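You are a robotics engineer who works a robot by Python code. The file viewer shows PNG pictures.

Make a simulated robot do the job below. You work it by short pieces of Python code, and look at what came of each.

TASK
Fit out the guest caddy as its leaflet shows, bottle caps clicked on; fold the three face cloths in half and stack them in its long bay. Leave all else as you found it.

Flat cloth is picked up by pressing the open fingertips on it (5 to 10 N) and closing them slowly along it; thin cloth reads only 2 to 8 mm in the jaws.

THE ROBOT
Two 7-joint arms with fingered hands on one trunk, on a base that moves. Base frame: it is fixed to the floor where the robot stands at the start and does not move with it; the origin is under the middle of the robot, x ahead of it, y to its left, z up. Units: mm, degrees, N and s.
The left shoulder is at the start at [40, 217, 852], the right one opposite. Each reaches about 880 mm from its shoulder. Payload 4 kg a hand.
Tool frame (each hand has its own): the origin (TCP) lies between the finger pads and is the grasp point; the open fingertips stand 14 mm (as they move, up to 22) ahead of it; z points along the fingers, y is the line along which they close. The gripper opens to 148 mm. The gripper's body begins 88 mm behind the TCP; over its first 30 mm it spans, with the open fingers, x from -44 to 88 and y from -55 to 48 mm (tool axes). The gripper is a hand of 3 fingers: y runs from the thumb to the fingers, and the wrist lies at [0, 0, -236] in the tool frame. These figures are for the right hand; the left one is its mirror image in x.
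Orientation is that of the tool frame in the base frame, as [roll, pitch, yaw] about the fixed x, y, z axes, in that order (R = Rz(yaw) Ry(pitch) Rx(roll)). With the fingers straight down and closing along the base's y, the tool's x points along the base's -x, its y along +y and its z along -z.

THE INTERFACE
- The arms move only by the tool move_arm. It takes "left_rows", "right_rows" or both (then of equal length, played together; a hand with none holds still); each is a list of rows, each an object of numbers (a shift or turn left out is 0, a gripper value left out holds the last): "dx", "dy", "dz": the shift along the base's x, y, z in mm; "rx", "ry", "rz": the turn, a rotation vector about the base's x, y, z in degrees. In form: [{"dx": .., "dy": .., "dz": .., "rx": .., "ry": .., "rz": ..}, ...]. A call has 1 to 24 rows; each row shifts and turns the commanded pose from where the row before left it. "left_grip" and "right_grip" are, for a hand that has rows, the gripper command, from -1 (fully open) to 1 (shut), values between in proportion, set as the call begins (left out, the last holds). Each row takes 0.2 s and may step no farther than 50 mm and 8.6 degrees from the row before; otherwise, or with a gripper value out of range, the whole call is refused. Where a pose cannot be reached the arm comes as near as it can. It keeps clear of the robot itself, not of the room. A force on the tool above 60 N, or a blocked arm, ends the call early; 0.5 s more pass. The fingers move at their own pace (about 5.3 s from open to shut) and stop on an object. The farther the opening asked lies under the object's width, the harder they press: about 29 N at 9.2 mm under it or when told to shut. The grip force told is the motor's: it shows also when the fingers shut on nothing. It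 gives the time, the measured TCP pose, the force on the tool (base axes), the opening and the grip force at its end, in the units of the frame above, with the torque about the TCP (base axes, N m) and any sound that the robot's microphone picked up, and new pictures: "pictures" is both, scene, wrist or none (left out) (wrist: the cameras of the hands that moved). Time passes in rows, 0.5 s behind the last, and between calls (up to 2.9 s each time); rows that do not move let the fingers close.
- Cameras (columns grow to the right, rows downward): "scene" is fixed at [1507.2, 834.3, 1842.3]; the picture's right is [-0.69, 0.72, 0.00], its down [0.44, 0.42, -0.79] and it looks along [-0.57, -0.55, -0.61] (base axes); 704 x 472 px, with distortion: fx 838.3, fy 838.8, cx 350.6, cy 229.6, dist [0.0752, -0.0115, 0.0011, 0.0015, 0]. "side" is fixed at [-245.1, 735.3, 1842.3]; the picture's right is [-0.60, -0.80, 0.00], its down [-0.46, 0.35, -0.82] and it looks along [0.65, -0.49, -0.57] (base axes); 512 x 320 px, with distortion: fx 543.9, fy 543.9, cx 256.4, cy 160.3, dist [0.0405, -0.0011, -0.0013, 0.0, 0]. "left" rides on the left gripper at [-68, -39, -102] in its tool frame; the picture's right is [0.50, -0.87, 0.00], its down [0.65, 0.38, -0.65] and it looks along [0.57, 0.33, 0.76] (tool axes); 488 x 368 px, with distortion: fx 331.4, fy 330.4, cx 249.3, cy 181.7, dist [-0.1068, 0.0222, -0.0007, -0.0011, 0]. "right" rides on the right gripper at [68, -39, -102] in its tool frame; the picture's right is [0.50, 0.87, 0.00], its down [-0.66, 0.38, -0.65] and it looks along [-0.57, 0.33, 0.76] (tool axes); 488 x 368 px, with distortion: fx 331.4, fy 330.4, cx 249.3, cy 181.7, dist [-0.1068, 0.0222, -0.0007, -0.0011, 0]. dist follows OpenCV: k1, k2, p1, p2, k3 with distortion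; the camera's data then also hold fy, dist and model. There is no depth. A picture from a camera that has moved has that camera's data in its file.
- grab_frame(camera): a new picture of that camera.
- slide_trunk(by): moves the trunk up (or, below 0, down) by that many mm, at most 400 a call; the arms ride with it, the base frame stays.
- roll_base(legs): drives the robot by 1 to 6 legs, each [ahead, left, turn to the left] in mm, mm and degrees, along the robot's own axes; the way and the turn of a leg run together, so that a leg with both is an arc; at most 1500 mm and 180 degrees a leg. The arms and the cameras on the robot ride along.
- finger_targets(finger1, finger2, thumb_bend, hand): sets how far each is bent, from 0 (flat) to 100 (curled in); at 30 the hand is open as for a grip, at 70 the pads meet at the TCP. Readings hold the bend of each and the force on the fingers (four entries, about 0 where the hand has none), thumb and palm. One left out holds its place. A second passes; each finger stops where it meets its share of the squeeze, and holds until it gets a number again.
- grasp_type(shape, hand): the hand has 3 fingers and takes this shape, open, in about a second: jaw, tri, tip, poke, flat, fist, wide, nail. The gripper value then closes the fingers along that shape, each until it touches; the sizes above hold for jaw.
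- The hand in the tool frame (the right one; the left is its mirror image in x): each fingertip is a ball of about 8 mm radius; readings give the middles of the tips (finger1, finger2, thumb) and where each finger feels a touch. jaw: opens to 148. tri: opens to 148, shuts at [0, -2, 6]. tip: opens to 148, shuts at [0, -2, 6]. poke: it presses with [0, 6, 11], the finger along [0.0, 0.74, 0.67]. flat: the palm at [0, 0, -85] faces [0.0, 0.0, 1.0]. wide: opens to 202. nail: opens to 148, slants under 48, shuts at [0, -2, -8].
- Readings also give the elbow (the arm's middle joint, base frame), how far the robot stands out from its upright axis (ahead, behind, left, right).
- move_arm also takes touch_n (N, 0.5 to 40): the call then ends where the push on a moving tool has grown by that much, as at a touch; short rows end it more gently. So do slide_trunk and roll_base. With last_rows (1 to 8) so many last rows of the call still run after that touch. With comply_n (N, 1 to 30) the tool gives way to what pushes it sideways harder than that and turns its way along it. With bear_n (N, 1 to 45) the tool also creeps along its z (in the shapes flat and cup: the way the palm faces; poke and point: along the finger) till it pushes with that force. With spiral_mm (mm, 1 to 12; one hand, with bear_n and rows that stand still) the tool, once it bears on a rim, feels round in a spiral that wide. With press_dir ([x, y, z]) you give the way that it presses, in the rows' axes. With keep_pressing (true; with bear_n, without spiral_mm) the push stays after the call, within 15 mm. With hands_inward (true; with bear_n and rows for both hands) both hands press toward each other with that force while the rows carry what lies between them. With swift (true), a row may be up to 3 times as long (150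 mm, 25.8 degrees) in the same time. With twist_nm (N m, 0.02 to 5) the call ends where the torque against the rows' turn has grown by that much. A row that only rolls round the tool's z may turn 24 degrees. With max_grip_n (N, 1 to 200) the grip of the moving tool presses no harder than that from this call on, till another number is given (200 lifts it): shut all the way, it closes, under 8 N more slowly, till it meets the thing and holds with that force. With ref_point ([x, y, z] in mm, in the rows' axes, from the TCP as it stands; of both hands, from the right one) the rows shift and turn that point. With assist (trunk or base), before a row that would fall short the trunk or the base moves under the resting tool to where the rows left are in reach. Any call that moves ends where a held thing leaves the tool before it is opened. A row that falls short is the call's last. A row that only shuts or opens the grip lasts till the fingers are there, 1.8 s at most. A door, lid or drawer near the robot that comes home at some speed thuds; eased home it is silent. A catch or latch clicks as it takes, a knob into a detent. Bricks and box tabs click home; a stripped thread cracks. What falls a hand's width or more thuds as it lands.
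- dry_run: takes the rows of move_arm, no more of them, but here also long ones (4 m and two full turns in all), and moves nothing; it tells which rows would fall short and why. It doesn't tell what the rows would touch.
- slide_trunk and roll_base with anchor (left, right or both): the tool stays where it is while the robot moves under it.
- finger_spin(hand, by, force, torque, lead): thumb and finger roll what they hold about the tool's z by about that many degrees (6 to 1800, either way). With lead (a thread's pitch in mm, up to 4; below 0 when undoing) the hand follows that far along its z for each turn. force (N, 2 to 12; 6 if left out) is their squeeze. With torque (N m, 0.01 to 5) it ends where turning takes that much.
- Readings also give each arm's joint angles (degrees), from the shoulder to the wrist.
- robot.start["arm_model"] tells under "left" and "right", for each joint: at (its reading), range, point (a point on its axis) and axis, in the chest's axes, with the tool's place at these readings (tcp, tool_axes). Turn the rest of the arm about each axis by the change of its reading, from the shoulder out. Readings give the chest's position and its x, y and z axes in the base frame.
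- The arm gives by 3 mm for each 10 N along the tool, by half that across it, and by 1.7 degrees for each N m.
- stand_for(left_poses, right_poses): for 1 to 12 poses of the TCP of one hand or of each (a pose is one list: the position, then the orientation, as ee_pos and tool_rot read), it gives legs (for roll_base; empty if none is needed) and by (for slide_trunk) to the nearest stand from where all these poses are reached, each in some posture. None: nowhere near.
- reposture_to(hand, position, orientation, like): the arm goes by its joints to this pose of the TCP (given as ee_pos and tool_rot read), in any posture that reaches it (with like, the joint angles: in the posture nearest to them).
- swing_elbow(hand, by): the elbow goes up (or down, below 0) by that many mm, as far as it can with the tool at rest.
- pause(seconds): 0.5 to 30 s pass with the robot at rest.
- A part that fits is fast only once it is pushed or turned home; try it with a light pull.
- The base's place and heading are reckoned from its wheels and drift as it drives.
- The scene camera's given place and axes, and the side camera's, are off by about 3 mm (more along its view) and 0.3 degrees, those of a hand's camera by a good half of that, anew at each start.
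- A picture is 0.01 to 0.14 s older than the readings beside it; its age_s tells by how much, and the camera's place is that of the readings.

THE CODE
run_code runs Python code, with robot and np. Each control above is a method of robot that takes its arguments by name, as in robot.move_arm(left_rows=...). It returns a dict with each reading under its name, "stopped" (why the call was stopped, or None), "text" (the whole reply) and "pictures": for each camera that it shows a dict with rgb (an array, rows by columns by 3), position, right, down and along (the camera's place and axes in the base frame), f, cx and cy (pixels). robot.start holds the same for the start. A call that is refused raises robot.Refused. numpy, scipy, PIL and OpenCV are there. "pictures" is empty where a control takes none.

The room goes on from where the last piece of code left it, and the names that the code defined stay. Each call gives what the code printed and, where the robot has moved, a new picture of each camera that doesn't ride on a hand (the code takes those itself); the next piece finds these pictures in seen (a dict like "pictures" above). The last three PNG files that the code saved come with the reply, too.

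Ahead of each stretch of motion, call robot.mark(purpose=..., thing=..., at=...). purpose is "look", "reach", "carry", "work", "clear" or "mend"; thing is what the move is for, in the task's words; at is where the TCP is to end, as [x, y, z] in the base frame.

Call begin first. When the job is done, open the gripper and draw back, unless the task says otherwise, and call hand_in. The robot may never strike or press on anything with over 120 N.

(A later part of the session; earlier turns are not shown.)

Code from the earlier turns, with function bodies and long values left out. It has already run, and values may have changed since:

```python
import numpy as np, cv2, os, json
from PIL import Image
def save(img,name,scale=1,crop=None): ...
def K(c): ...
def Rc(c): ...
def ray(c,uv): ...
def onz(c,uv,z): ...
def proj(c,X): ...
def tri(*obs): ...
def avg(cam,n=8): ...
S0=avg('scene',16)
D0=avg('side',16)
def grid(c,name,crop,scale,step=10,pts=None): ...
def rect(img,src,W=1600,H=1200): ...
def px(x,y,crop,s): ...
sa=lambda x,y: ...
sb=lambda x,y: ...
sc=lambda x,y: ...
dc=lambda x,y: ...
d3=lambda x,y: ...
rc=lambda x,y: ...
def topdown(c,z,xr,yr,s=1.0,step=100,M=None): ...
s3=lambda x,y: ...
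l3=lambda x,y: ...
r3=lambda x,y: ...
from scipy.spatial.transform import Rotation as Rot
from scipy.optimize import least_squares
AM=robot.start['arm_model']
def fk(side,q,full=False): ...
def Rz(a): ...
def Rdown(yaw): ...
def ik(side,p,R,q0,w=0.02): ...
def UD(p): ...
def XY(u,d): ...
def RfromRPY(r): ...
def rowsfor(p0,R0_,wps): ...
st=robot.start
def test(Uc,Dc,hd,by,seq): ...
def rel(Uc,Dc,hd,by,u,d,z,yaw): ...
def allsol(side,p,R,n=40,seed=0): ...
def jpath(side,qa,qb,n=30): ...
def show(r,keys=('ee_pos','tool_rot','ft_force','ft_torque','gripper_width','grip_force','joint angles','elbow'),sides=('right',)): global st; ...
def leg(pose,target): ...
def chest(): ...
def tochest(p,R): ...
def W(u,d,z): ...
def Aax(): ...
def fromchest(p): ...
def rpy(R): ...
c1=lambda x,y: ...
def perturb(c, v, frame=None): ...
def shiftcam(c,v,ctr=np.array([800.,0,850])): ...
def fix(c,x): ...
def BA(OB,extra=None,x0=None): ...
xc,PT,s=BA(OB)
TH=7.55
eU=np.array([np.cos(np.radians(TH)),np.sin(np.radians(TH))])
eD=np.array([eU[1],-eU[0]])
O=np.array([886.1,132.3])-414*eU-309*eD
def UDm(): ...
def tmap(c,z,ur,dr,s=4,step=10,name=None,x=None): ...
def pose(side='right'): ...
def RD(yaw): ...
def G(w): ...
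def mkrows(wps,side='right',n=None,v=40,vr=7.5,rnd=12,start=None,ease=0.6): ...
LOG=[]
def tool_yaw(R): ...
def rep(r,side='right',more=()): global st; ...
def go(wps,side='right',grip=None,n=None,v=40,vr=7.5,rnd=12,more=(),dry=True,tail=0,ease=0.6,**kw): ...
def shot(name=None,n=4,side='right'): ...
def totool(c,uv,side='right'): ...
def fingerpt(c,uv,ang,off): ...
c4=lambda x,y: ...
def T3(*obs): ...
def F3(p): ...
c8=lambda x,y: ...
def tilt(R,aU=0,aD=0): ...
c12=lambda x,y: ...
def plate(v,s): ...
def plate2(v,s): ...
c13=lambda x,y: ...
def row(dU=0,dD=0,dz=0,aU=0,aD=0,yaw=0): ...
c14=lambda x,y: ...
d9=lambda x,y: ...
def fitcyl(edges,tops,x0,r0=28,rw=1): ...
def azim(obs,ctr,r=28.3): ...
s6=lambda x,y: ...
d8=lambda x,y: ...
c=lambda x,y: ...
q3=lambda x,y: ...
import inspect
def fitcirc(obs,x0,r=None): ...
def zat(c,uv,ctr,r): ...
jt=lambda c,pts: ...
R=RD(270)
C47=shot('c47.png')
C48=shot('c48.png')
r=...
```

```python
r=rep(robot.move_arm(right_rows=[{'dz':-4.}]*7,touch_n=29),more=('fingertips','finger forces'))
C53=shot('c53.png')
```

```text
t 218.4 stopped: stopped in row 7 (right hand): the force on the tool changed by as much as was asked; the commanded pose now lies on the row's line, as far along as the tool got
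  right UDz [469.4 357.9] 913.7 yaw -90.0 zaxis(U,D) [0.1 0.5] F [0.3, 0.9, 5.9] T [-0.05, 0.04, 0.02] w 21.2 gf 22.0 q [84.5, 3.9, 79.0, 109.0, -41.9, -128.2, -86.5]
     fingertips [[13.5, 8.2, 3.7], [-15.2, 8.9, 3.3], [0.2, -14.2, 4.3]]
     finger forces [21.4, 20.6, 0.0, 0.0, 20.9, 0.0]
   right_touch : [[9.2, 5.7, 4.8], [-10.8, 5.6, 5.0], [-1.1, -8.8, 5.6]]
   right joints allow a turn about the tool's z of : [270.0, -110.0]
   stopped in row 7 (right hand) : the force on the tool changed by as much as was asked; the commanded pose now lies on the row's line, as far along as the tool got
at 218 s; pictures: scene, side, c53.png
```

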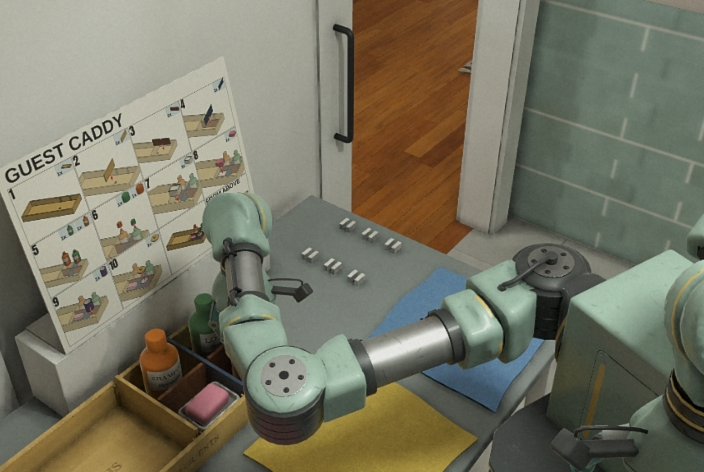

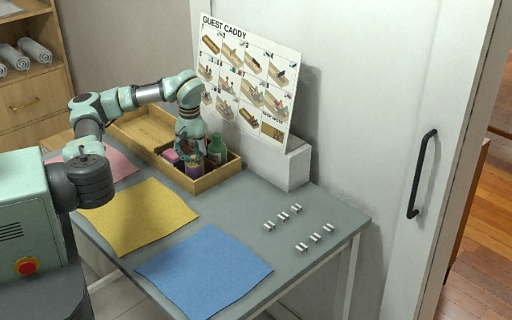

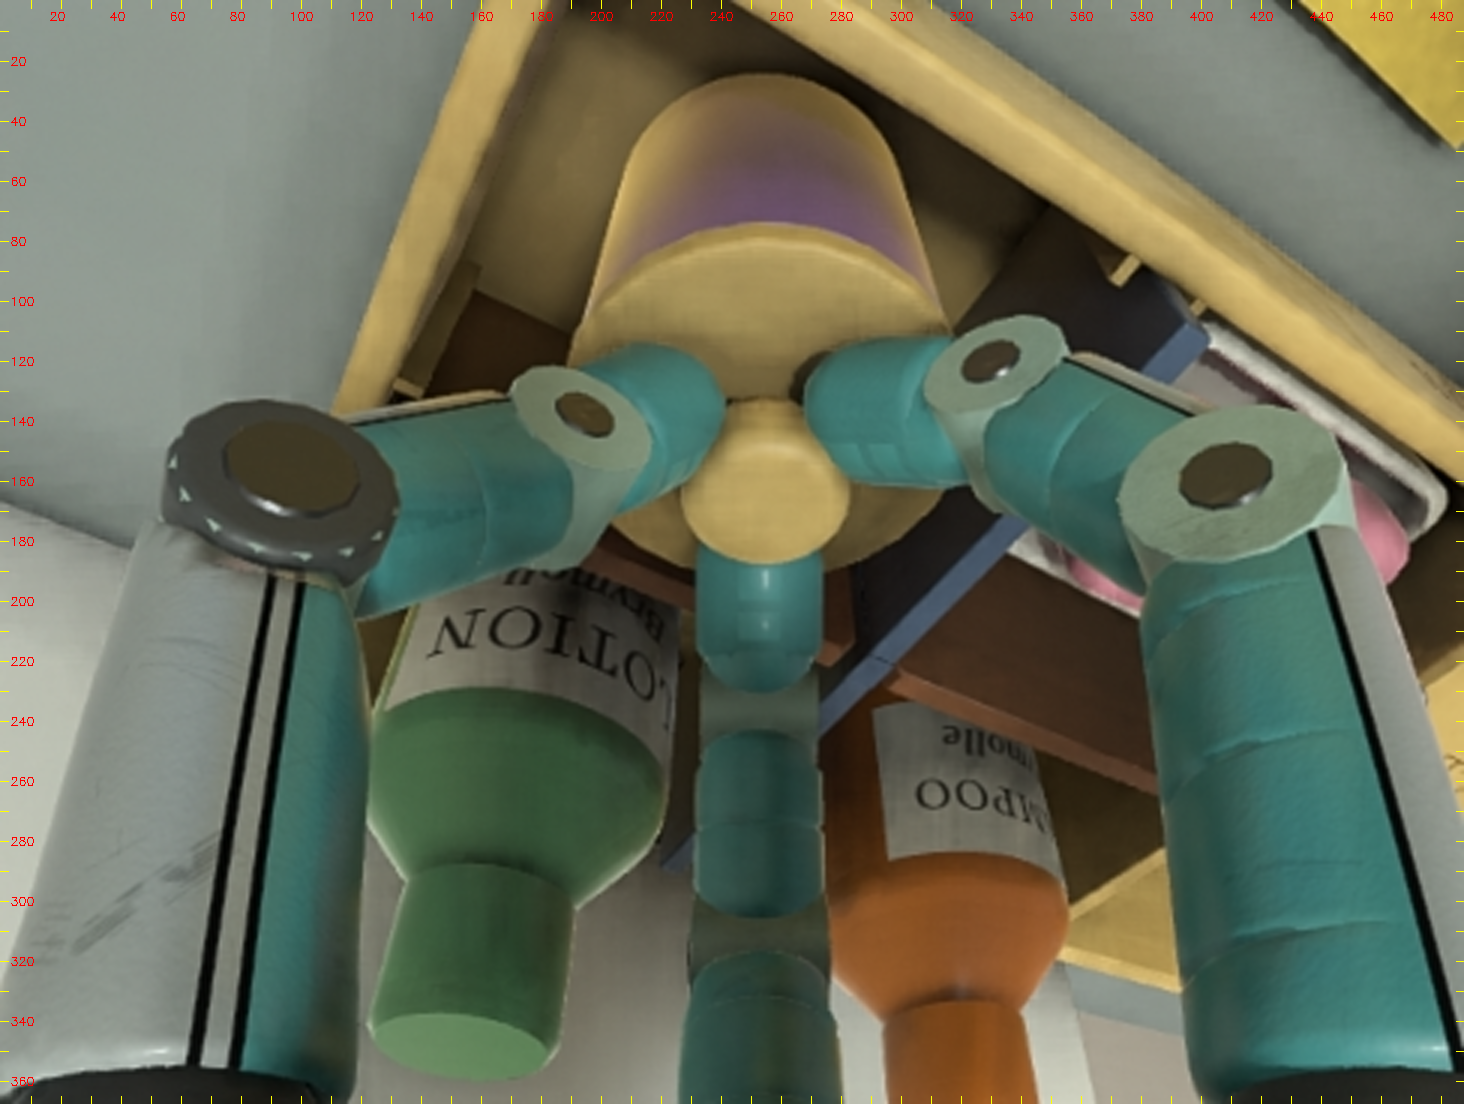

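```python
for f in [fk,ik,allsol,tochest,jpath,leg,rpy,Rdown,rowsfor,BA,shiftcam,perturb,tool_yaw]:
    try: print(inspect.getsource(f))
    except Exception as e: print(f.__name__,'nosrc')
print(r['text'])
for s in('left','right'):
    print(s,[(j['at'],j['range']) for j in robot.start['arm_model'][s]['joints']] if 'joints' in robot.start['arm_model'][s] else robot.start['arm_model'][s])
print({k:v for k,v in st.items() if not k.startswith('left') and not k.startswith('right')})
```

```text
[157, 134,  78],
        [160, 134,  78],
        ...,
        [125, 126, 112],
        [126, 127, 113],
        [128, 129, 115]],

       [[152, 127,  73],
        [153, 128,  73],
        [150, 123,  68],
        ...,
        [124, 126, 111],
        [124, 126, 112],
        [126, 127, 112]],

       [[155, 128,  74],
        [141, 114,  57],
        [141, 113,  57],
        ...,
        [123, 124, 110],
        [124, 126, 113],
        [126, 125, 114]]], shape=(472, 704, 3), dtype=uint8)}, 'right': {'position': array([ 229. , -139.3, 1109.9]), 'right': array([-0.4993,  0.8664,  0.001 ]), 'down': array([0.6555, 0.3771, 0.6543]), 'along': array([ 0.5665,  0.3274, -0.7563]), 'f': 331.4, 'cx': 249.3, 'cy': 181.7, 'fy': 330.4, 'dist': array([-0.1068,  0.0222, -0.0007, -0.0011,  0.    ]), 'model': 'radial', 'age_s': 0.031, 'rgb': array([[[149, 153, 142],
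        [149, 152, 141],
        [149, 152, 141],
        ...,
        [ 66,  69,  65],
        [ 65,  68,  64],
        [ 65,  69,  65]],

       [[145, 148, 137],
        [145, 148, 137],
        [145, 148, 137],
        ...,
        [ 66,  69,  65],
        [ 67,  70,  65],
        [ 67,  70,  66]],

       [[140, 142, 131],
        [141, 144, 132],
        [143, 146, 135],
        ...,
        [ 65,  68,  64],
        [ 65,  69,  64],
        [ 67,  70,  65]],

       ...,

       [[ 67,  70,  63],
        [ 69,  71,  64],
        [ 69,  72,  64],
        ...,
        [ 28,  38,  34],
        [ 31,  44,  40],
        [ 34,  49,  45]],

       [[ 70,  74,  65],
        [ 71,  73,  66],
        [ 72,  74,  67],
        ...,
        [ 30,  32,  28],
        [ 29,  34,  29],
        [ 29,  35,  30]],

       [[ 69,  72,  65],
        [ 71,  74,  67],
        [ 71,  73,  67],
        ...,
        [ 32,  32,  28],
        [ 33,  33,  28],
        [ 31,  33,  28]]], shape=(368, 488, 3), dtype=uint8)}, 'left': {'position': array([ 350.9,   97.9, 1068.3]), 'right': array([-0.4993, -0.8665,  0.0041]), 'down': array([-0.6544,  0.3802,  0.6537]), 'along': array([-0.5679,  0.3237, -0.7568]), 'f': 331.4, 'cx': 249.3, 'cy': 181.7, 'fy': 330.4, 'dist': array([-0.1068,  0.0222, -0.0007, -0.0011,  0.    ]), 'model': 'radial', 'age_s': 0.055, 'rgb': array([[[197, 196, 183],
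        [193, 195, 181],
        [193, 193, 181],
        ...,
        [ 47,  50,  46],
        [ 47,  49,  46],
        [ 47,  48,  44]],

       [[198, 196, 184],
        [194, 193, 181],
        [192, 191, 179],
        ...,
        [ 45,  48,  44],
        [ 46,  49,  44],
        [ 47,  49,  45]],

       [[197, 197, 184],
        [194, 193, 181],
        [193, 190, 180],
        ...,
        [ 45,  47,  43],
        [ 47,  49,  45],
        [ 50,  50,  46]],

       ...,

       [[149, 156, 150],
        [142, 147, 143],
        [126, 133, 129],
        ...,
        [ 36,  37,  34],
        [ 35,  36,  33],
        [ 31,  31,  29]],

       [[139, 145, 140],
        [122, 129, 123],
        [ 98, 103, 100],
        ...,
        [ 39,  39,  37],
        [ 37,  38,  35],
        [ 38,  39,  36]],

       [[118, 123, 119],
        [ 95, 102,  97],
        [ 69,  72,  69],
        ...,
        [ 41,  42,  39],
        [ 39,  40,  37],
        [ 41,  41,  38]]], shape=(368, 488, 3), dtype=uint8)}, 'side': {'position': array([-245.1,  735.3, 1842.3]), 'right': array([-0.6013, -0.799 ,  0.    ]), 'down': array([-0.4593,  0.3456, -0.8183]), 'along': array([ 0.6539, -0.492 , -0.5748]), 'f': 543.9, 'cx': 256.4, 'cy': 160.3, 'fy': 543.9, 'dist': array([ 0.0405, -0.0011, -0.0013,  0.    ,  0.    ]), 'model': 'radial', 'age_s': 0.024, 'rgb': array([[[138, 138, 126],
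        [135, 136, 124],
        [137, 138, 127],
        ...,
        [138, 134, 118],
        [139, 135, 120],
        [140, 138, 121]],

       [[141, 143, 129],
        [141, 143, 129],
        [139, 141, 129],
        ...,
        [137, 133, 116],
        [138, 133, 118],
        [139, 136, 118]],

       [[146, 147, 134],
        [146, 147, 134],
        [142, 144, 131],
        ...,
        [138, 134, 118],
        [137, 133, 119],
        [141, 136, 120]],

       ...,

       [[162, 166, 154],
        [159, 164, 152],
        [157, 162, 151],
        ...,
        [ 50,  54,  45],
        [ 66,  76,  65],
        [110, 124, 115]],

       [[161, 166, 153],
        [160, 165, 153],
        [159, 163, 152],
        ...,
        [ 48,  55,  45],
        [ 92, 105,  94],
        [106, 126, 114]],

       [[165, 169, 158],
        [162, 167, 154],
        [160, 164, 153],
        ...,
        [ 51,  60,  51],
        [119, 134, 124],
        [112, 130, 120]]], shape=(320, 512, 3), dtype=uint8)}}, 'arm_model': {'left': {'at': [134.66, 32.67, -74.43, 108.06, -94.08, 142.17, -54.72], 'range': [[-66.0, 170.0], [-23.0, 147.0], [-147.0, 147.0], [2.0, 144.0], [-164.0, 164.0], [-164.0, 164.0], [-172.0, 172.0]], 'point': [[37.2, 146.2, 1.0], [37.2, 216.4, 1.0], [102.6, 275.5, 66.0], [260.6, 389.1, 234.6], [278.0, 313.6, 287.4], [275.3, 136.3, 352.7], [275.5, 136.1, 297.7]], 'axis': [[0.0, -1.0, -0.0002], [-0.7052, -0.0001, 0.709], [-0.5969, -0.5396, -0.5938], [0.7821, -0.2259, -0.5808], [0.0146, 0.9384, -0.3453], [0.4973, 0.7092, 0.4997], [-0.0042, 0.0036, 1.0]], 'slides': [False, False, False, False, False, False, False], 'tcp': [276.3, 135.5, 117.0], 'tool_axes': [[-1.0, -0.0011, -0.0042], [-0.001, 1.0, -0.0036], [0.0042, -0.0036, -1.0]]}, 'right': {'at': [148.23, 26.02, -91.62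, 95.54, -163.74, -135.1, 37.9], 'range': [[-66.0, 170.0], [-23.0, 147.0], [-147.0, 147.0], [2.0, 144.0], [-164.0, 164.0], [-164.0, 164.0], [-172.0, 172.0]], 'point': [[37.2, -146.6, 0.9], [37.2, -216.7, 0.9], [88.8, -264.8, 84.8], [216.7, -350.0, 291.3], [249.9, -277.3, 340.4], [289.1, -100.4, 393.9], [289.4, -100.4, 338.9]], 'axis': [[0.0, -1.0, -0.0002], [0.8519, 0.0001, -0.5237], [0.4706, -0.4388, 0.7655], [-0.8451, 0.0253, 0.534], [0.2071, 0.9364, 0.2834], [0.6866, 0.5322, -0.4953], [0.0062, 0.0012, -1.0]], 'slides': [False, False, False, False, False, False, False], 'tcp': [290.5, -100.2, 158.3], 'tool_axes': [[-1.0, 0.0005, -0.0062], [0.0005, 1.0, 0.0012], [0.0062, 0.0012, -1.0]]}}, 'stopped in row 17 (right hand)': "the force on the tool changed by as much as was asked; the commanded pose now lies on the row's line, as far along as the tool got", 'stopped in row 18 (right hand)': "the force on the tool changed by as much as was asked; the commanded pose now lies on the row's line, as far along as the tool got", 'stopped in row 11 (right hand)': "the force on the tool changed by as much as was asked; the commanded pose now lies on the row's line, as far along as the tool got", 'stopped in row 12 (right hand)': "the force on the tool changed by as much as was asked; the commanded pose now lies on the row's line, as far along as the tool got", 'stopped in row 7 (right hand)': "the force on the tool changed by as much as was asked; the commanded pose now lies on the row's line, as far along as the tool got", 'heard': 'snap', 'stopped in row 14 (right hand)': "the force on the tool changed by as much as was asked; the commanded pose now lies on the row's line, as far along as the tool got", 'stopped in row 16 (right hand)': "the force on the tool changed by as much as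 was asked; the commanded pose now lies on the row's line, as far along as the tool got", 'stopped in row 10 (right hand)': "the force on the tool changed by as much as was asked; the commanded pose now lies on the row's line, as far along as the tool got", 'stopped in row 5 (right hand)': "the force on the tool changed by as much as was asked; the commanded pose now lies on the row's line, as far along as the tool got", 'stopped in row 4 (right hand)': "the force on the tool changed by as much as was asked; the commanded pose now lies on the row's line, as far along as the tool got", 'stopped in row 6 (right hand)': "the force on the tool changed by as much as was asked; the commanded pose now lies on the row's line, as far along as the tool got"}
at 218 s; pictures: none, as the robot has not moved
```

```python
S7=avg('scene',6); S7['id']='S'; D7=avg('side',6); D7['id']='D'
def drawbase(c,pose_,zs,crop,s,name):
    im=cv2.resize(c['rgb'][crop[1]:crop[3],crop[0]:crop[2]],None,fx=s,fy=s,interpolation=cv2.INTER_CUBIC)
    x,y,h=pose_; Rm=Rz(h)
    for z,col in zs:
        pts=np.array([Rm@np.array([280*np.cos(a),280*np.sin(a),0])+[x,y,z] for a in np.linspace(0,2*np.pi,60)])
        uv=np.array([proj(fix(c,xc),P)[0] for P in pts]); uv=((uv-np.array(crop[:2])+0.5)*s).astype(np.int32)
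        cv2.polylines(im,[uv],True,col,1)
    Image.fromarray(im).save(name)
drawbase(S7,st['robot x, y, heading'],[(250,(255,0,0)),(820,(0,255,0))],(420,230,704,472),4,'a.png')
drawbase(D7,st['robot x, y, heading'],[(250,(255,0,0)),(820,(0,255,0))],(0,130,200,320),5,'b.png')
Image.fromarray(np.hstack([S0['rgb'],np.pad(D0['rgb'],((0,152),(0,0),(0,0)))])).save('c.png')
```

```text
at 218 s; pictures: a.png, b.png, c.png
```

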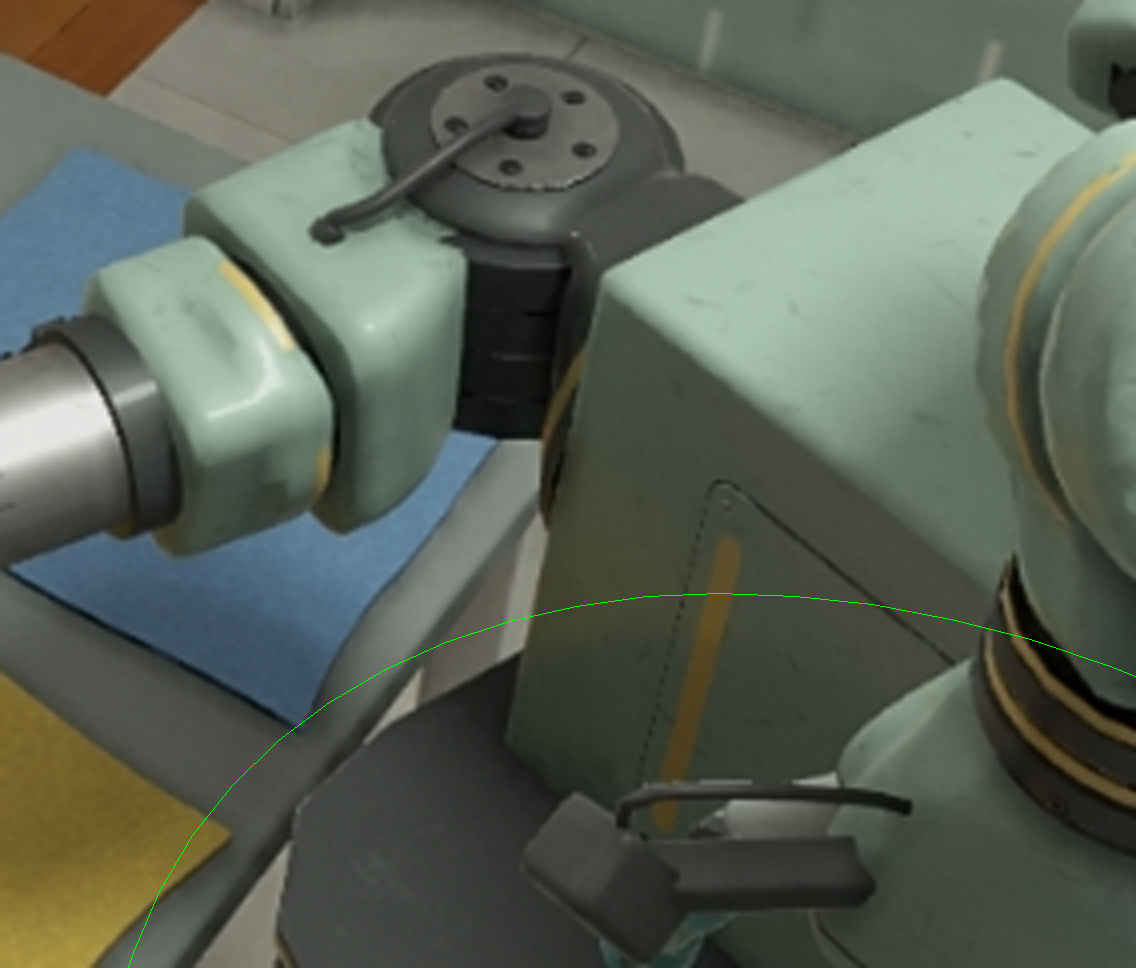

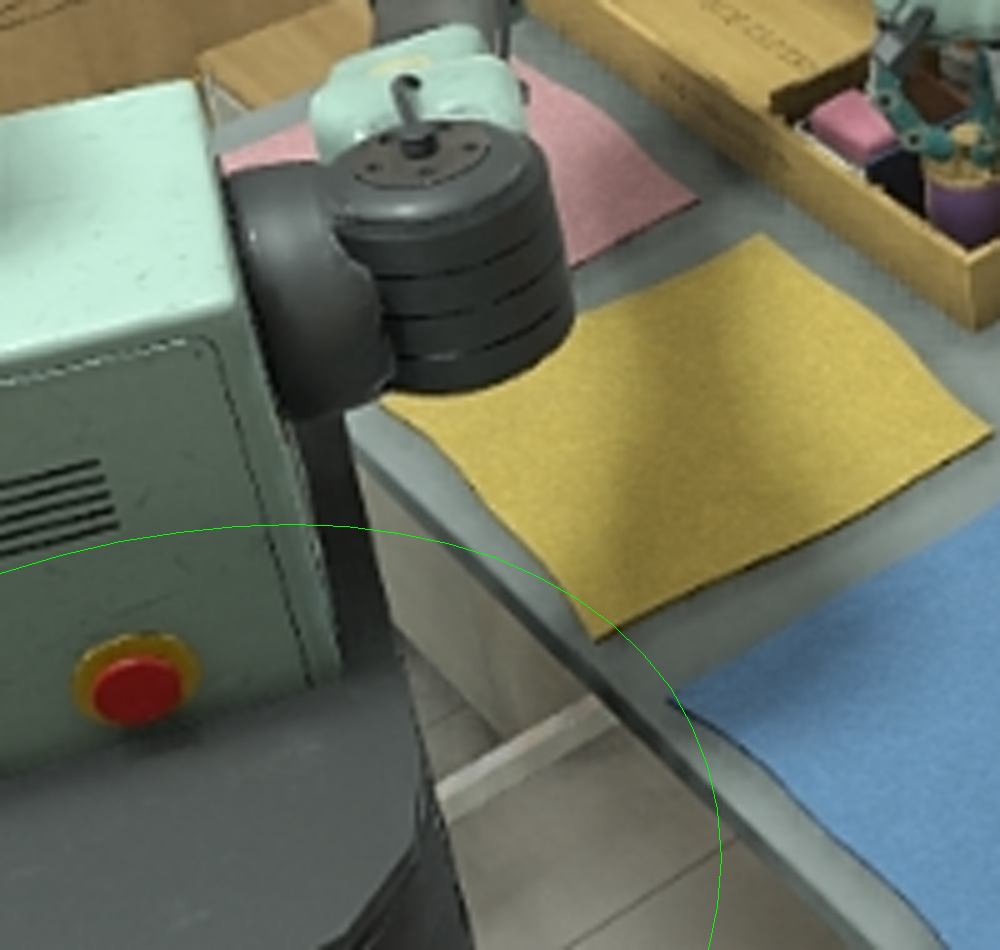

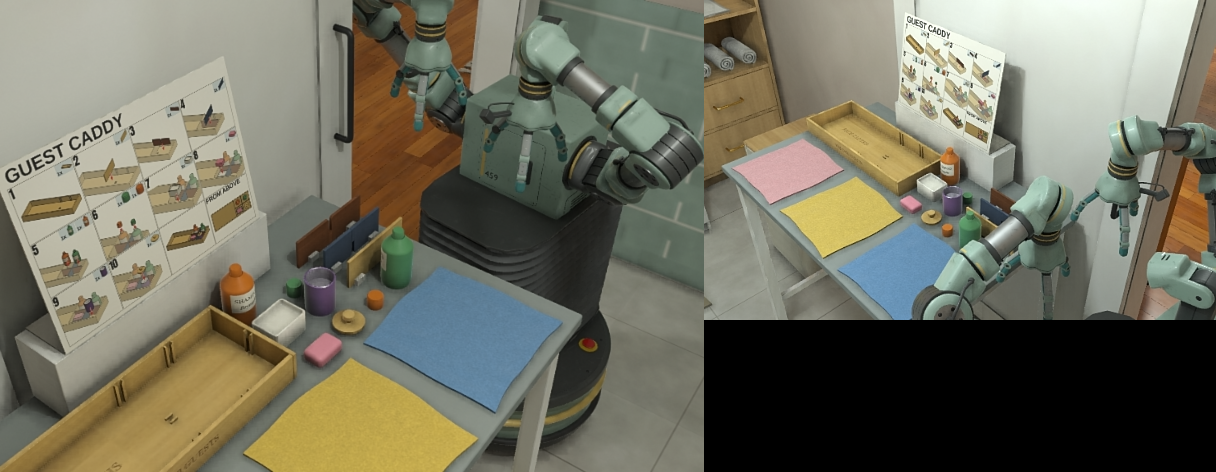

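```python
HF=TH-90
def chestat(u,d,z,h=HF):
    A=Rz(h); return np.r_[XY(u,d),z]+A@np.array([6.,0,0]),A
def toch(p,R,C): return C[1].T@(np.array(p)-C[0]),C[1].T@R
C=chestat(750,-295,1115)
keys={'pinch':(140,836,0),'lift':(160,1000,0),'far':(480,935,33),'fin':(372,850,12)}
for side,u,yw in (('right',662,270),('left',880,90)):
    for k,(d,z,t) in keys.items():
        sols=allsol(side,*toch(W(u,d,z),tilt(RD(yw),0,t),C),n=50)
        fam={}
        for q,el,m in sols:
            key=(np.sign(q[2]),np.sign(q[5]))
            if key not in fam or m>fam[key][2]: fam[key]=(q,el,m)
        print(side,k,len(sols))
        for kk,(q,el,m) in sorted(fam.items()): print('    ',q,el,m)
print(st['left_joint angles'],st['right_joint angles'])
```

```text
right pinch 14
     [  81.   28.  -87.  112.  119. -112.   31.] [ 371. -361.  -48.] 32
     [  74.   27.  -77.  112. -145.  125.  129.] [ 364. -356.  -87.] 19
right lift 13
     [ 105.   27.  -89.  104.  144. -116.   27.] [ 365. -353.   92.] 20
     [ 106.   27.  -89.  104. -113.  115.  130.] [ 365. -353.   93.] 40
right far 30
     [ 86.   7. -74.  45.  81. -86. -26.] [ 403. -231.  -15.] 30
     [ 71. -11.  -5.  45. 142. 103.  69.] [ 386. -144.  -84.] 12
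     [  72.  -17.   12.   45.   10. -100.  -56.] [ 380. -115.  -79.] 6
     [ 74. -23.  31.  45. 114.  95.  58.] [374. -88. -66.] 0
right fin 30
     [  91.   12. -101.   59.  113.  -87.  -16.] [ 400. -266.    2.] 35
     [  98.   10. -117.   59.  -99.   76.  116.] [ 400. -254.   39.] 30
     [  61.  -20.   13.   59.   26. -134.  -41.] [ 354.  -97. -140.] 3
     [ 62. -23.  20.  59. 101. 131.  38.] [ 351.  -83. -134.] 0
left pinch 15
     [  79.   34.  -85.  115.  119. -114.   27.] [351. 398. -53.] 29
     [  74.   34.  -77.  115. -143.  123.  126.] [347. 394. -82.] 21
left lift 13
     [ 105.   33.  -88.  107.  145. -118.   25.] [350. 389.  84.] 19
     [ 105.   33.  -88.  107. -115.  118.  125.] [349. 389.  85.] 37
left far 35
     [ 88.  13. -82.  50.  87. -81. -28.] [400. 270.  -4.] 36
     [ 70.  -6.  -6.  50. 145. 106.  65.] [388. 172. -94.] 17
     [  70.  -13.   12.   50.   15. -104.  -58.] [383. 139. -91.] 10
     [ 75. -23.  41.  50. 109.  94.  49.] [376.  92. -63.] 0
left fin 30
     [  93.   18. -105.   63.  114.  -84.  -20.] [394. 299.  12.] 41
     [  80.   18.  -77.   63. -144.  104.  101.] [390. 299. -51.] 20
     [  60.  -18.   17.   63.   26. -137.  -45.] [ 356.  113. -146.] 5
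     [ 63. -23.  29.  63.  96. 130.  30.] [ 354.   87. -131.] 0
[134.8, 32.6, -74.5, 107.8, -94.1, 142.4, -55.0] [84.5, 3.9, 79.0, 109.0, -41.9, -128.2, -86.5]
at 218 s; pictures: none, as the robot has not moved
```

```python
D0['id']='D'; S0['id']='S'
a=tmap(D0,822,(0,960),(-30,330),1.5,50); b=tmap(S0,822,(0,960),(-30,330),1.5,50)
Image.fromarray(np.vstack([a,b])).save('m1.png')
tmap(D0,822,(600,940),(-20,300),3,10,'m2.png');
```

```text
at 218 s; pictures: m1.png, m2.png
```

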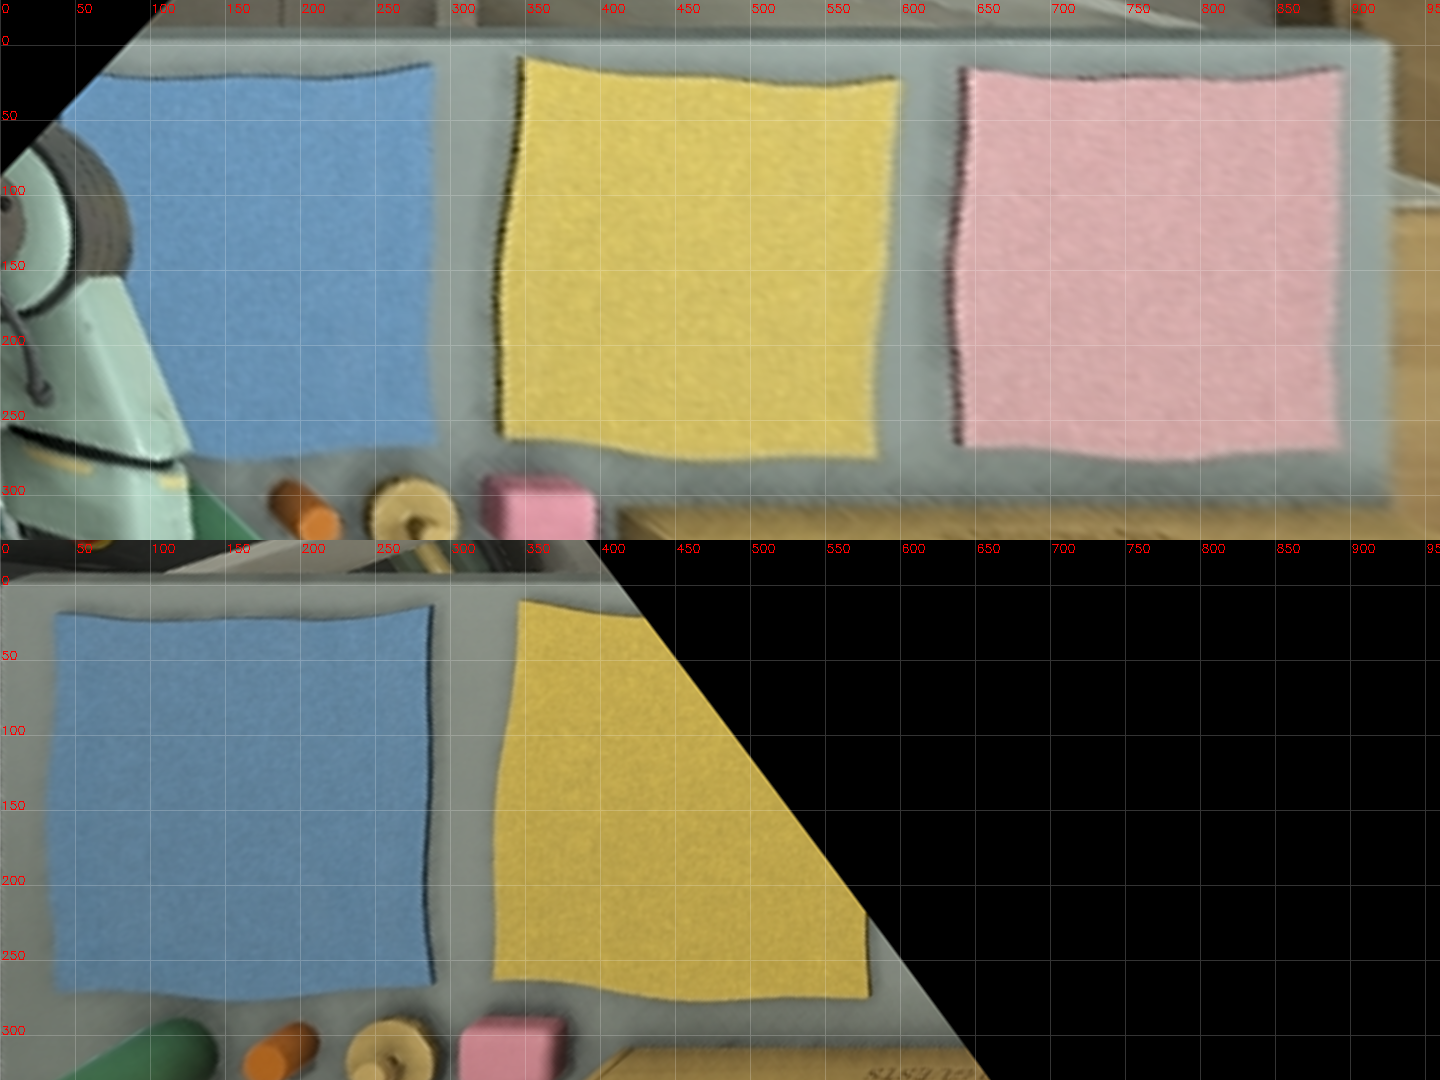

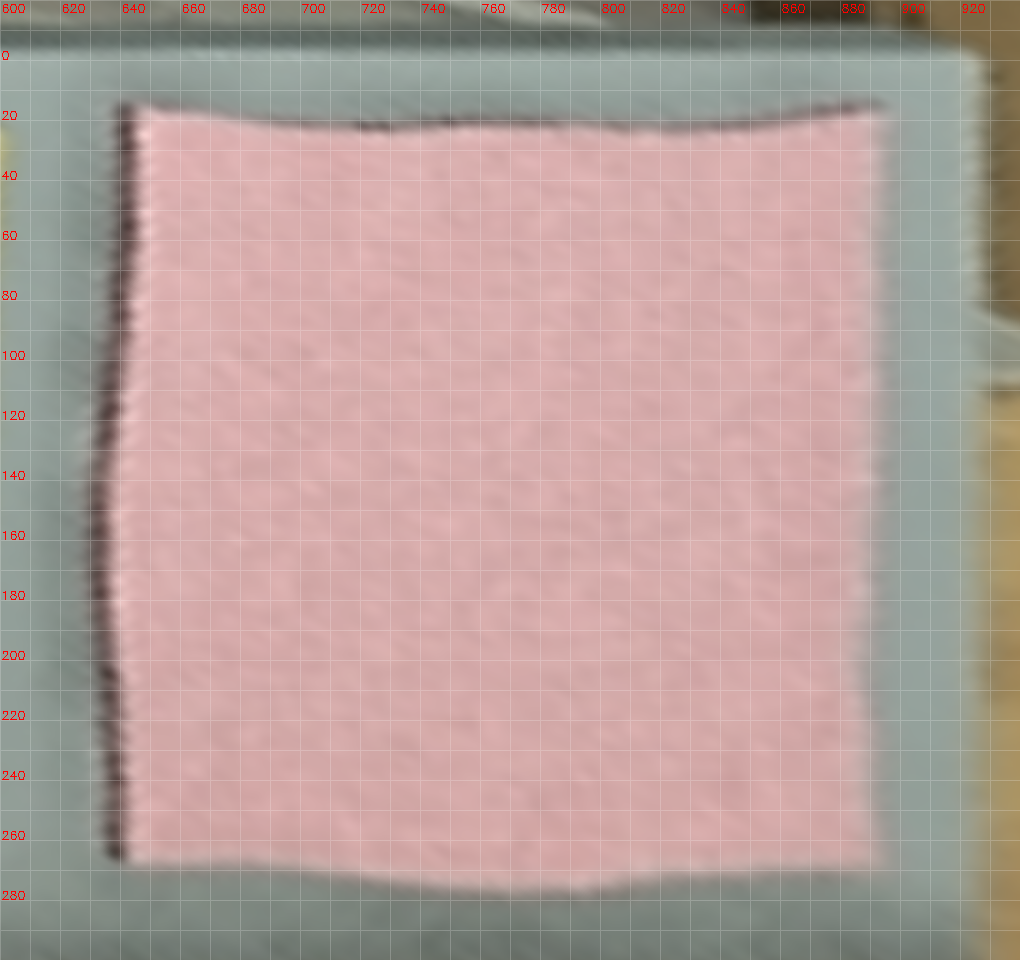

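```python
print('thumb b65',fingerpt(C48,(194.5,137),270,8),fingerpt(C48,(97,157),270,11),'rim',fingerpt(C48,(55,160),270,10),fingerpt(C48,(133,163),270,10))
print('finger b66',fingerpt(C48,(329,119.5),30,8),fingerpt(C48,(407,158),30,9))
print('thumb b54',fingerpt(C47,(134,112),270,8),fingerpt(C47,(27,145),270,11))
BASE=np.array(st['robot x, y, heading']); NEW=np.r_[XY(750,-297),HF]
def rel2now(p,R,frm=NEW,to=BASE):
    Q=Rz(to[2]-frm[2]); return Q@(np.array(p)-np.r_[frm[:2],0])+np.r_[to[:2],0],Q@R
pR,RR=rel2now(W(636,142,960),RD(270)); pL,RL=rel2now(W(893,142,960),RD(90))
print('right',UD(pR),pR,'left',UD(pL),pL, 'leg',leg(BASE,NEW))
cpos=np.array(st['chest position']); A=Rz(BASE[2])
for z0,d0 in ((1000,300),(1020,250),(980,340)):
    qa,e=ik('right',*tochest(W(480,d0,z0),RD(270)),np.array(st['right_joint angles']))
    qb,e2=ik('right',*tochest(pR,RR),np.array([90,28,-87,108,128,-114,29.]))
    print(qa.round(),qb.round(),round(e,1),round(e2,1),jpath('right',qa,qb))
    for t in np.linspace(0,1,9):
        p_,R_,pts=fk('right',qa+(qb-qa)*t,True); w=lambda x:cpos+A@x
        print('   tcp',UD(w(p_)),round(w(p_)[2]),'zax',(A@R_[:,2]).round(2),'elbow',UD(w(pts[3])),round(w(pts[3])[2]),'wrist',UD(w(pts[5])),round(w(pts[5])[2]))
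print([k for k in st if 'allow' in k],[st[k] for k in st if 'allow' in k])
```

```text
thumb b65 (np.float64(25.9), np.float64(-13.8)) (np.float64(47.7), np.float64(-42.6)) rim (np.float64(55.1), np.float64(-47.4)) (np.float64(39.9), np.float64(-38.7))
finger b66 (np.float64(33.1), np.float64(-9.1)) (np.float64(47.3), np.float64(-40.5))
thumb b54 (np.float64(45.7), np.float64(-14.8)) (np.float64(61.4), np.float64(-47.1))
right [7.138e+02 4.000e-01] [1142.71983114  477.58526467  960.        ] left [ 801.9 -241. ] [1198.34481192  728.4933385   960.        ] leg [215.2, 381.7, -70.0]
[  93.   -3.   70.  116.  -51. -136.  -84.] [  98.   32.  -87.  112.  138. -116.   29.] 0.0 0.0 (549, 0)
   tcp [482.8 299.6] 1001 zax [ 0. -0. -1.] elbow [648.3  91.7] 1152 wrist [481.9 299.4] 1237
   tcp [508.1 403.2] 1139 zax [ 0.24 -0.56 -0.79] elbow [638.2 112.2] 1165 wrist [468.4 264.9] 1326
   tcp [548.  418.3] 1320 zax [ 0.44 -0.84 -0.31] elbow [627.9 129.6] 1175 wrist [471.9 207.7] 1393
   tcp [620.1 335.2] 1468 zax [ 0.64 -0.76  0.15] elbow [617.7 145.1] 1182 wrist [494.5 139. ] 1433
   tcp [720.1 195.4] 1516 zax [ 0.85 -0.42  0.32] elbow [607.6 159.7] 1186 wrist [534.4  71.4] 1441
   tcp [815.3  63.7] 1442 zax [ 0.99 -0.07  0.11] elbow [597.1 174.5] 1187 wrist [585.7  16.7] 1417
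   tcp [859.5 -11.5] 1279 zax [ 0.93  0.1  -0.36] elbow [585.3 190.3] 1184 wrist [639.8 -16.2] 1364
   tcp [823.  -23.1] 1096 zax [ 0.58  0.08 -0.81] elbow [571.3 207.4] 1178 wrist [686.3 -22.3] 1288
   tcp [715.4  -1. ] 962 zax [ 0. -0. -1.] elbow [554.2 225.8] 1170 wrist [714.6  -1.3] 1197
[  94.   -9.   65.  124.  -55. -139.  -86.] [  98.   32.  -87.  112.  138. -116.   29.] 0.0 0.0 (543, 0)
   tcp [482.5 249.6] 1021 zax [ 0. -0. -1.] elbow [659.3  56.2] 1161 wrist [481.6 249.3] 1257
   tcp [508.1 358.9] 1152 zax [ 0.25 -0.58 -0.78] elbow [649.8  81.3] 1172 wrist [467.6 216.4] 1335
   tcp [544.2 377.5] 1332 zax [ 0.43 -0.86 -0.27] elbow [639.5 103.5] 1181 wrist [469.4 163.1] 1395
   tcp [612.1 295.2] 1479 zax [ 0.62 -0.75  0.21] elbow [628.7 123.8] 1187 wrist [490.  100.1] 1429
   tcp [711.2 157.6] 1524 zax [ 0.84 -0.4   0.38] elbow [617.3 143.2] 1190 wrist [528.4  39.4] 1434
   tcp [808.8  33.2] 1444 zax [ 0.99 -0.04  0.15] elbow [605.  162.6] 1189 wrist [579.5  -7.8] 1409
   tcp [856.2 -29.8] 1277 zax [ 0.93  0.11 -0.34] elbow [591.  182.8] 1185 wrist [634.7 -32.6] 1358
   tcp [821.5 -29.5] 1094 zax [ 0.58  0.07 -0.81] elbow [574.3 204. ] 1179 wrist [683.4 -30.4] 1285
   tcp [715.4  -1. ] 962 zax [ 0. -0. -1.] elbow [554.2 225.8] 1170 wrist [714.6  -1.3] 1197
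[  92.    2.   73.  109.  -48. -133.  -83.] [  98.   32.  -87.  112.  138. -116.   29.] 0.0 0.0 (552, 0)
   tcp [483.  339.6] 981 zax [ 0. -0. -1.] elbow [637.  119.3] 1142 wrist [482.1 339.4] 1217
   tcp [508.9 438.7] 1124 zax [ 0.24 -0.54 -0.81] elbow [626.9 136.2] 1156 wrist [469.6 304.7] 1314
   tcp [552.4 451.7] 1306 zax [ 0.44 -0.83 -0.35] elbow [617.3 150. ] 1168 wrist [475. 245.] 1389
   tcp [627.8 368.7] 1455 zax [ 0.65 -0.76  0.09] elbow [608.2 161.8] 1177 wrist [499.5 172.2] 1434
   tcp [728.4 227.5] 1506 zax [ 0.86 -0.44  0.26] elbow [599.4 172.7] 1182 wrist [540.5  99.1] 1445
   tcp [821.3  89.7] 1437 zax [ 0.99 -0.09  0.07] elbow [590.5 183.8] 1184 wrist [591.9  37.9] 1422
   tcp [862.7   4.2] 1278 zax [ 0.92  0.1  -0.38] elbow [580.6 196.2] 1182 wrist [644.8  -2.1] 1368
   tcp [824.6 -17.6] 1097 zax [ 0.57  0.09 -0.82] elbow [568.8 210.2] 1177 wrist [689.  -15.3] 1290
   tcp [715.4  -1. ] 962 zax [ 0. -0. -1.] elbow [554.2 225.8] 1170 wrist [714.6  -1.3] 1197
["right joints allow a turn about the tool's z of"] [[270.0, -110.0]]
at 218 s; pictures: none, as the robot has not moved
```

```python
p0,R0=pose('right')
rr=mkrows([(W(469,357,960),RD(270)),(W(490,300,1010),RD(265)),(W(650,90,1020),Rz(50)@RD(270)),(pR+[0,0,20],RR)],'right',n=24)
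d=robot.dry_run(right_rows=rr); print(d['text'],list(d))
pl,Rl=pose('left'); print(tool_yaw(Rl),tool_yaw(RL),tool_yaw(RR))
for sg in (1,-1):
    tot=(tool_yaw(RL)-tool_yaw(Rl))%360; tot=tot if sg>0 else tot-360
    rl=mkrows([((pl+pL)/2+[0,0,10],Rz(tot/2)@Rl),(pL+[0,0,20],RL)],'left',n=24,ease=0.2)
    d=robot.dry_run(left_rows=rl); print(tot,d['text'])
```

```text
right hand would fall short: row 15, 16, 17, 18, 19, 20, 21, 22, 23, 24 (row 15: the arm would meet the robot's body; short by 8.0 mm and 2.0 degrees; another posture of the arm reaches the last pose; with assist the robot looks for a place from which the rows are in reach)
right fingertips at the last pose, as now bent (base frame): [[1132.0, 489.0, 974.0], [1160.0, 484.0, 973.0], [1140.0, 465.0, 974.0]] ['stopped', 'text', 'right hand would fall short', 'right fingertips at the last pose, as now bent (base frame)', 'pictures']
-20.249301866881467 159.95 -20.049999999999955
180.19930186688146 every row is in reach
left fingertips at the last pose, as now bent (base frame): [[1119.0, 704.0, 975.0], [1257.0, 673.0, 975.0], [1215.0, 808.0, 975.0]]
-179.80069813311854 left hand would fall short: row 18, 19, 20, 21, 22, 23, 24 (row 18: joint 7 at its end (1 is at the shoulder); short by 13.0 mm and 9.0 degrees; another posture of the arm reaches the last pose; with assist the robot looks for a place from which the rows are in reach)
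left fingertips at the last pose, as now bent (base frame): [[1119.0, 704.0, 975.0], [1257.0, 673.0, 975.0], [1214.0, 808.0, 975.0]]
at 218 s; pictures: scene, side
```

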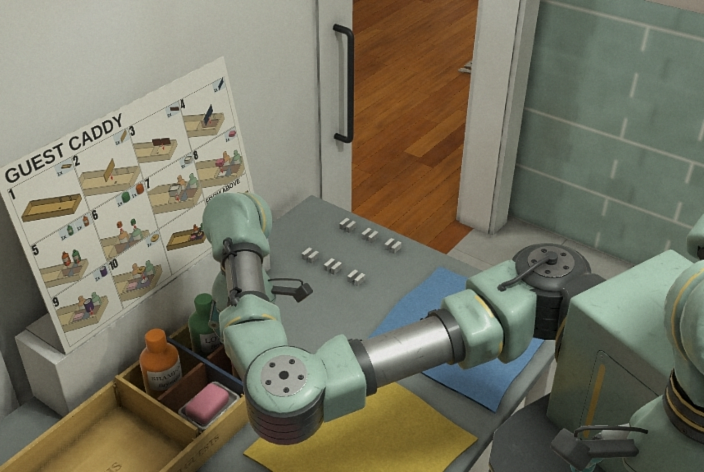

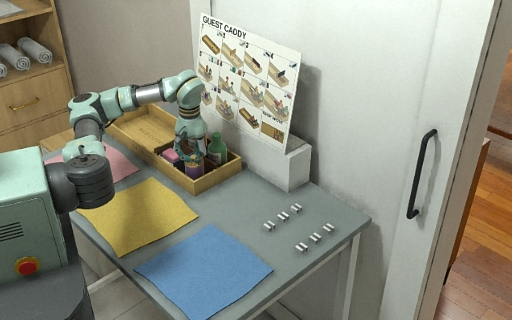

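```python
from scipy.optimize import minimize
rg=np.array(AM['right']['range']); q_now=np.array(st['right_joint angles'])
w=lambda x:cpos+A@x
qa,e=ik('right',*tochest(W(490,290,1010),RD(270)),q_now); print(qa.round())
qb,_=ik('right',*tochest(pR+[0,0,20],RR),np.array([90,28,-87,108,128,-114,29.]))
def path(qs,n=9): return [a+(b-a)*t for a,b in zip(qs,qs[1:]) for t in np.linspace(0,1,n)[1:]]
def cost(x):
    qs=[qa]+list(x.reshape(-1,7))+[qb]; Q=path(qs,6); res=[]; prev=fk('right',qa)
    for q in Q:
        p_,R_,pts=fk('right',q,True); P=w(p_); el=w(pts[3])
        res+=list((p_-prev[0])*0.5)+list(np.degrees(Rot.from_matrix(R_@prev[1].T).as_rotvec())*1.2); prev=(p_,R_)
        res+=[max(0,985-P[2])*2,max(0,950-el[2])*2,max(0,(P[:2]-O)@eD-330)*2]
    for a,b in zip(qs,qs[1:]): res+=list((b-a)*0.25)
    return np.array(res)
s=least_squares(cost,np.array([70,5,0,80,40,-130,-30.]),bounds=(rg[:,0]+10,rg[:,1]-10)); qm=s.x
print(qm.round(),jpath('right',qa,qm),jpath('right',qm,qb))
for q in path([qa,qm,qb],5):
    p_,R_,pts=fk('right',q,True); print('   tcp',UD(w(p_)),round(w(p_)[2]),'zax',(A@R_[:,2]).round(2),'elbow',UD(w(pts[3])),round(w(pts[3])[2]),'wrist',UD(w(pts[5])),round(w(pts[5])[2]),q.round())
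```

```text
[  94.   -5.   69.  116.  -52. -136.  -83.]
[  56.  -13.  -22.   89.    0. -154.   -4.] (136, 0) (180, 0)
   tcp [542.6 335.3] 1082 zax [-0.07 -0.39 -0.92] elbow [659.8  61.2] 1109 wrist [570.1 245.6] 1298 [  85.   -7.   47.  109.  -39. -141.  -63.]
   tcp [637.4 322.5] 1132 zax [-0.05 -0.68 -0.73] elbow [659.8  38.2] 1055 wrist [669.1 164.9] 1304 [  75.   -9.   24.  103.  -26. -145.  -43.]
   tcp [749.  253.5] 1127 zax [ 0.07 -0.84 -0.54] elbow [650.3   9.9] 1000 wrist [759.1  55. ] 1254 [  65.  -11.    1.   96.  -13. -150.  -24.]
   tcp [837.2 143.7] 1060 zax [ 0.23 -0.89 -0.4 ] elbow [629.8 -22.2] 947 wrist [810.1 -70.6] 1155 [  56.  -13.  -22.   89.    0. -154.   -4.]
   tcp [932.   79.6] 1119 zax [ 0.72 -0.6  -0.36] elbow [642.8  49.1] 1002 wrist [783.5 -82.1] 1205 [  67.   -2.  -38.   95.   35. -145.    4.]
   tcp [943.2   2.5] 1101 zax [ 0.82 -0.24 -0.52] elbow [634.8 115.4] 1066 wrist [759.  -79.7] 1223 [  78.    9.  -54.  100.   71. -135.   13.]
   tcp [864.1 -17.5] 1027 zax [ 0.55 -0.08 -0.83] elbow [604.3 174.3] 1130 wrist [738.3 -52.6] 1223 [  90.   20.  -70.  106.  106. -126.   21.]
   tcp [715.3  -1. ] 982 zax [ 0. -0. -1.] elbow [552.5 224.1] 1186 wrist [714.6  -1.3] 1217 [ 101.   32.  -86.  111.  141. -117.   29.]
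at 218 s; pictures: none, as the robot has not moved
```

```python
SH=w(np.array([37.2,-216.7,0.9]))
def lean(R,P,a):
    d=np.array(P[:2])-SH[:2]; d/=np.linalg.norm(d); return Rot.from_rotvec(np.radians(a)*np.cross([0,0,-1],np.r_[d,0])).as_matrix()@R
def sweep(a1,a2,m1,m2,z):
    P1=W(*m1,z); P2=W(*m2,z)
    return [(W(469,357,975),RD(270)),(P1,lean(Rz(15)@RD(270),P1,a1)),(P2,lean(Rz(45)@RD(270),P2,a2)),(pR+[0,0,20],RR)]
import itertools
for a1,a2,m1,m2,z in [(20,30,(600,320),(790,130),1010),(25,40,(620,320),(820,120),1010),(15,20,(640,340),(830,130),990),(30,50,(640,320),(850,100),1020),(10,15,(660,360),(860,140),990),(0,0,(640,340),(850,130),980)]:
    wps=sweep(a1,a2,m1,m2,z); rr=mkrows(wps,'right',n=24,rnd=25)
    mx=max(np.linalg.norm([r_['dx'],r_['dy'],r_['dz']]) for r_ in rr); mr=max(np.linalg.norm([r_['rx'],r_['ry'],r_['rz']]) for r_ in rr)
    print(a1,a2,m1,m2,z,round(mx),round(mr,1),robot.dry_run(right_rows=rr)['text'].split('\n')[0][:200])
```

```text
20 30 (600, 320) (790, 130) 1010 30 5.7 right hand would fall short: row 13, 14, 15, 16, 17, 18, 19, 20, 21, 22, 23, 24 (row 13: the arm would meet the robot's body; short by 15.0 mm and 2.0 degrees; another posture of the arm reaches the l
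25 40 (620, 320) (820, 120) 1010 34 6.3 right hand would fall short: row 12, 13, 14, 15, 16, 17, 18, 19, 20, 21, 22, 23, 24 (row 12: joint 2, 6 at its end (1 is at the shoulder); short by 31.0 mm and 4.0 degrees; another posture of the arm 
15 20 (640, 340) (830, 130) 990 31 5.6 right hand would fall short: row 14, 15, 16, 17, 18, 19, 20, 21, 22, 23, 24 (row 14: joint 2, 6 at its end (1 is at the shoulder); short by 6.0 mm and 1.0 degrees; another posture of the arm reaches t
30 50 (640, 320) (850, 100) 1020 38 7.0 right hand would fall short: row 11, 12, 13, 14, 15, 16, 17, 18, 19, 20, 21, 22, 23, 24 (row 11: the arm would meet the robot's body; short by 16.0 mm and 2.0 degrees; another posture of the arm reach
10 15 (660, 360) (860, 140) 990 34 4.8 right hand would fall short: row 16, 17, 18, 19, 20, 21, 22, 23, 24 (row 16: joint 2, 6 at its end (1 is at the shoulder); short by 11.0 mm and 1.0 degrees; another posture of the arm reaches the last
0 0 (640, 340) (850, 130) 980 32 4.3 right hand would fall short: row 18, 19, 20, 21, 22, 23, 24 (row 18: the arm would meet the robot's body; short by 23.0 mm and 4.0 degrees; another posture of the arm reaches the last pose; with assis
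at 218 s; pictures: scene, side
```

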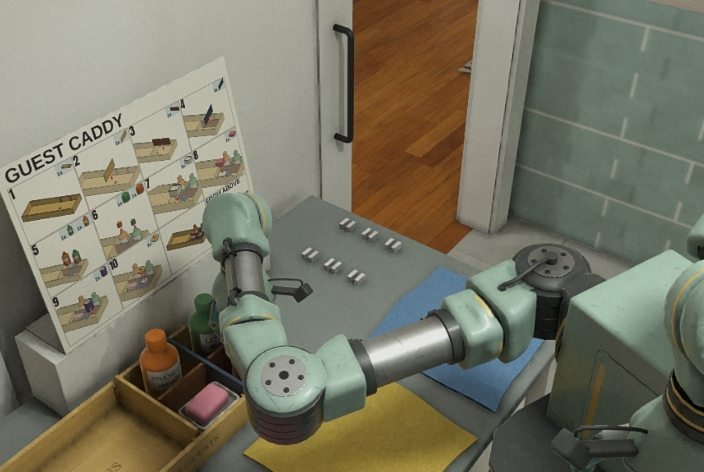

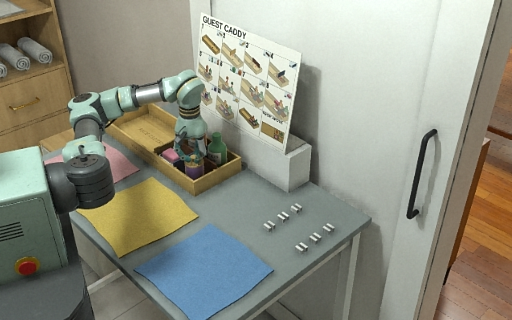

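```python
print(UD(SH))
def polar(az,r_,z): return np.r_[SH[:2]+r_*(np.cos(np.radians(az))*eU+np.sin(np.radians(az))*eD),z]
def sweep2(r_,a,z,az1,az2):
    P1=polar(az1,r_,z); P2=polar(az2,r_,z)
    return [(W(469,357,975),RD(270)),(P1,lean(Rz(20)@RD(270),P1,a)),(P2,lean(Rz(50)@RD(270),P2,a)),(pR+[0,0,0],RR)]
ok=[]
for r_,a,z,(az1,az2) in itertools.product((600,660,720),(15,30,45),(930,),((35,10),)):
    wps=sweep2(r_,a,z,az1,az2); rr=mkrows(wps,'right',n=24,rnd=25)
    t=robot.dry_run(right_rows=rr)['text'].split('\n')[0]
    print(r_,a,z,UD(wps[1][0]),UD(wps[2][0]),t[t.find('(row'):][:70] if 'short' in t else t)
```

```text
[308.3 -41.5]
600 15 930 [799.7 302.6] [899.1  62.7] (row 16: the arm would meet the robot's body; short by 34.0 mm and 4.0
600 30 930 [799.7 302.6] [899.1  62.7] (row 14: the arm would meet the robot's body; short by 4.0 mm and 0.0 
600 45 930 [799.7 302.6] [899.1  62.7] (row 18: the arm would meet the robot's body; short by 7.0 mm and 2.0 
660 15 930 [848.9 337. ] [958.2  73.1] (row 18: the arm would meet the robot's body; short by 15.0 mm and 2.0
660 30 930 [848.9 337. ] [958.2  73.1] (row 16: the arm would meet the robot's body; short by 44.0 mm and 5.0
660 45 930 [848.9 337. ] [958.2  73.1] (row 19: the arm would meet the robot's body; short by 11.0 mm and 2.0
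720 15 930 [898.  371.5] [1017.3   83.5] (row 11: the arm is stretched; short by 20.0 mm and 2.0 degrees; anoth
720 30 930 [898.  371.5] [1017.3   83.5] (row 18: the arm would meet the robot's body; short by 32.0 mm and 4.0
720 45 930 [898.  371.5] [1017.3   83.5] (row 20: the arm would meet the robot's body; short by 50.0 mm and 8.0
at 218 s; pictures: scene, side
```

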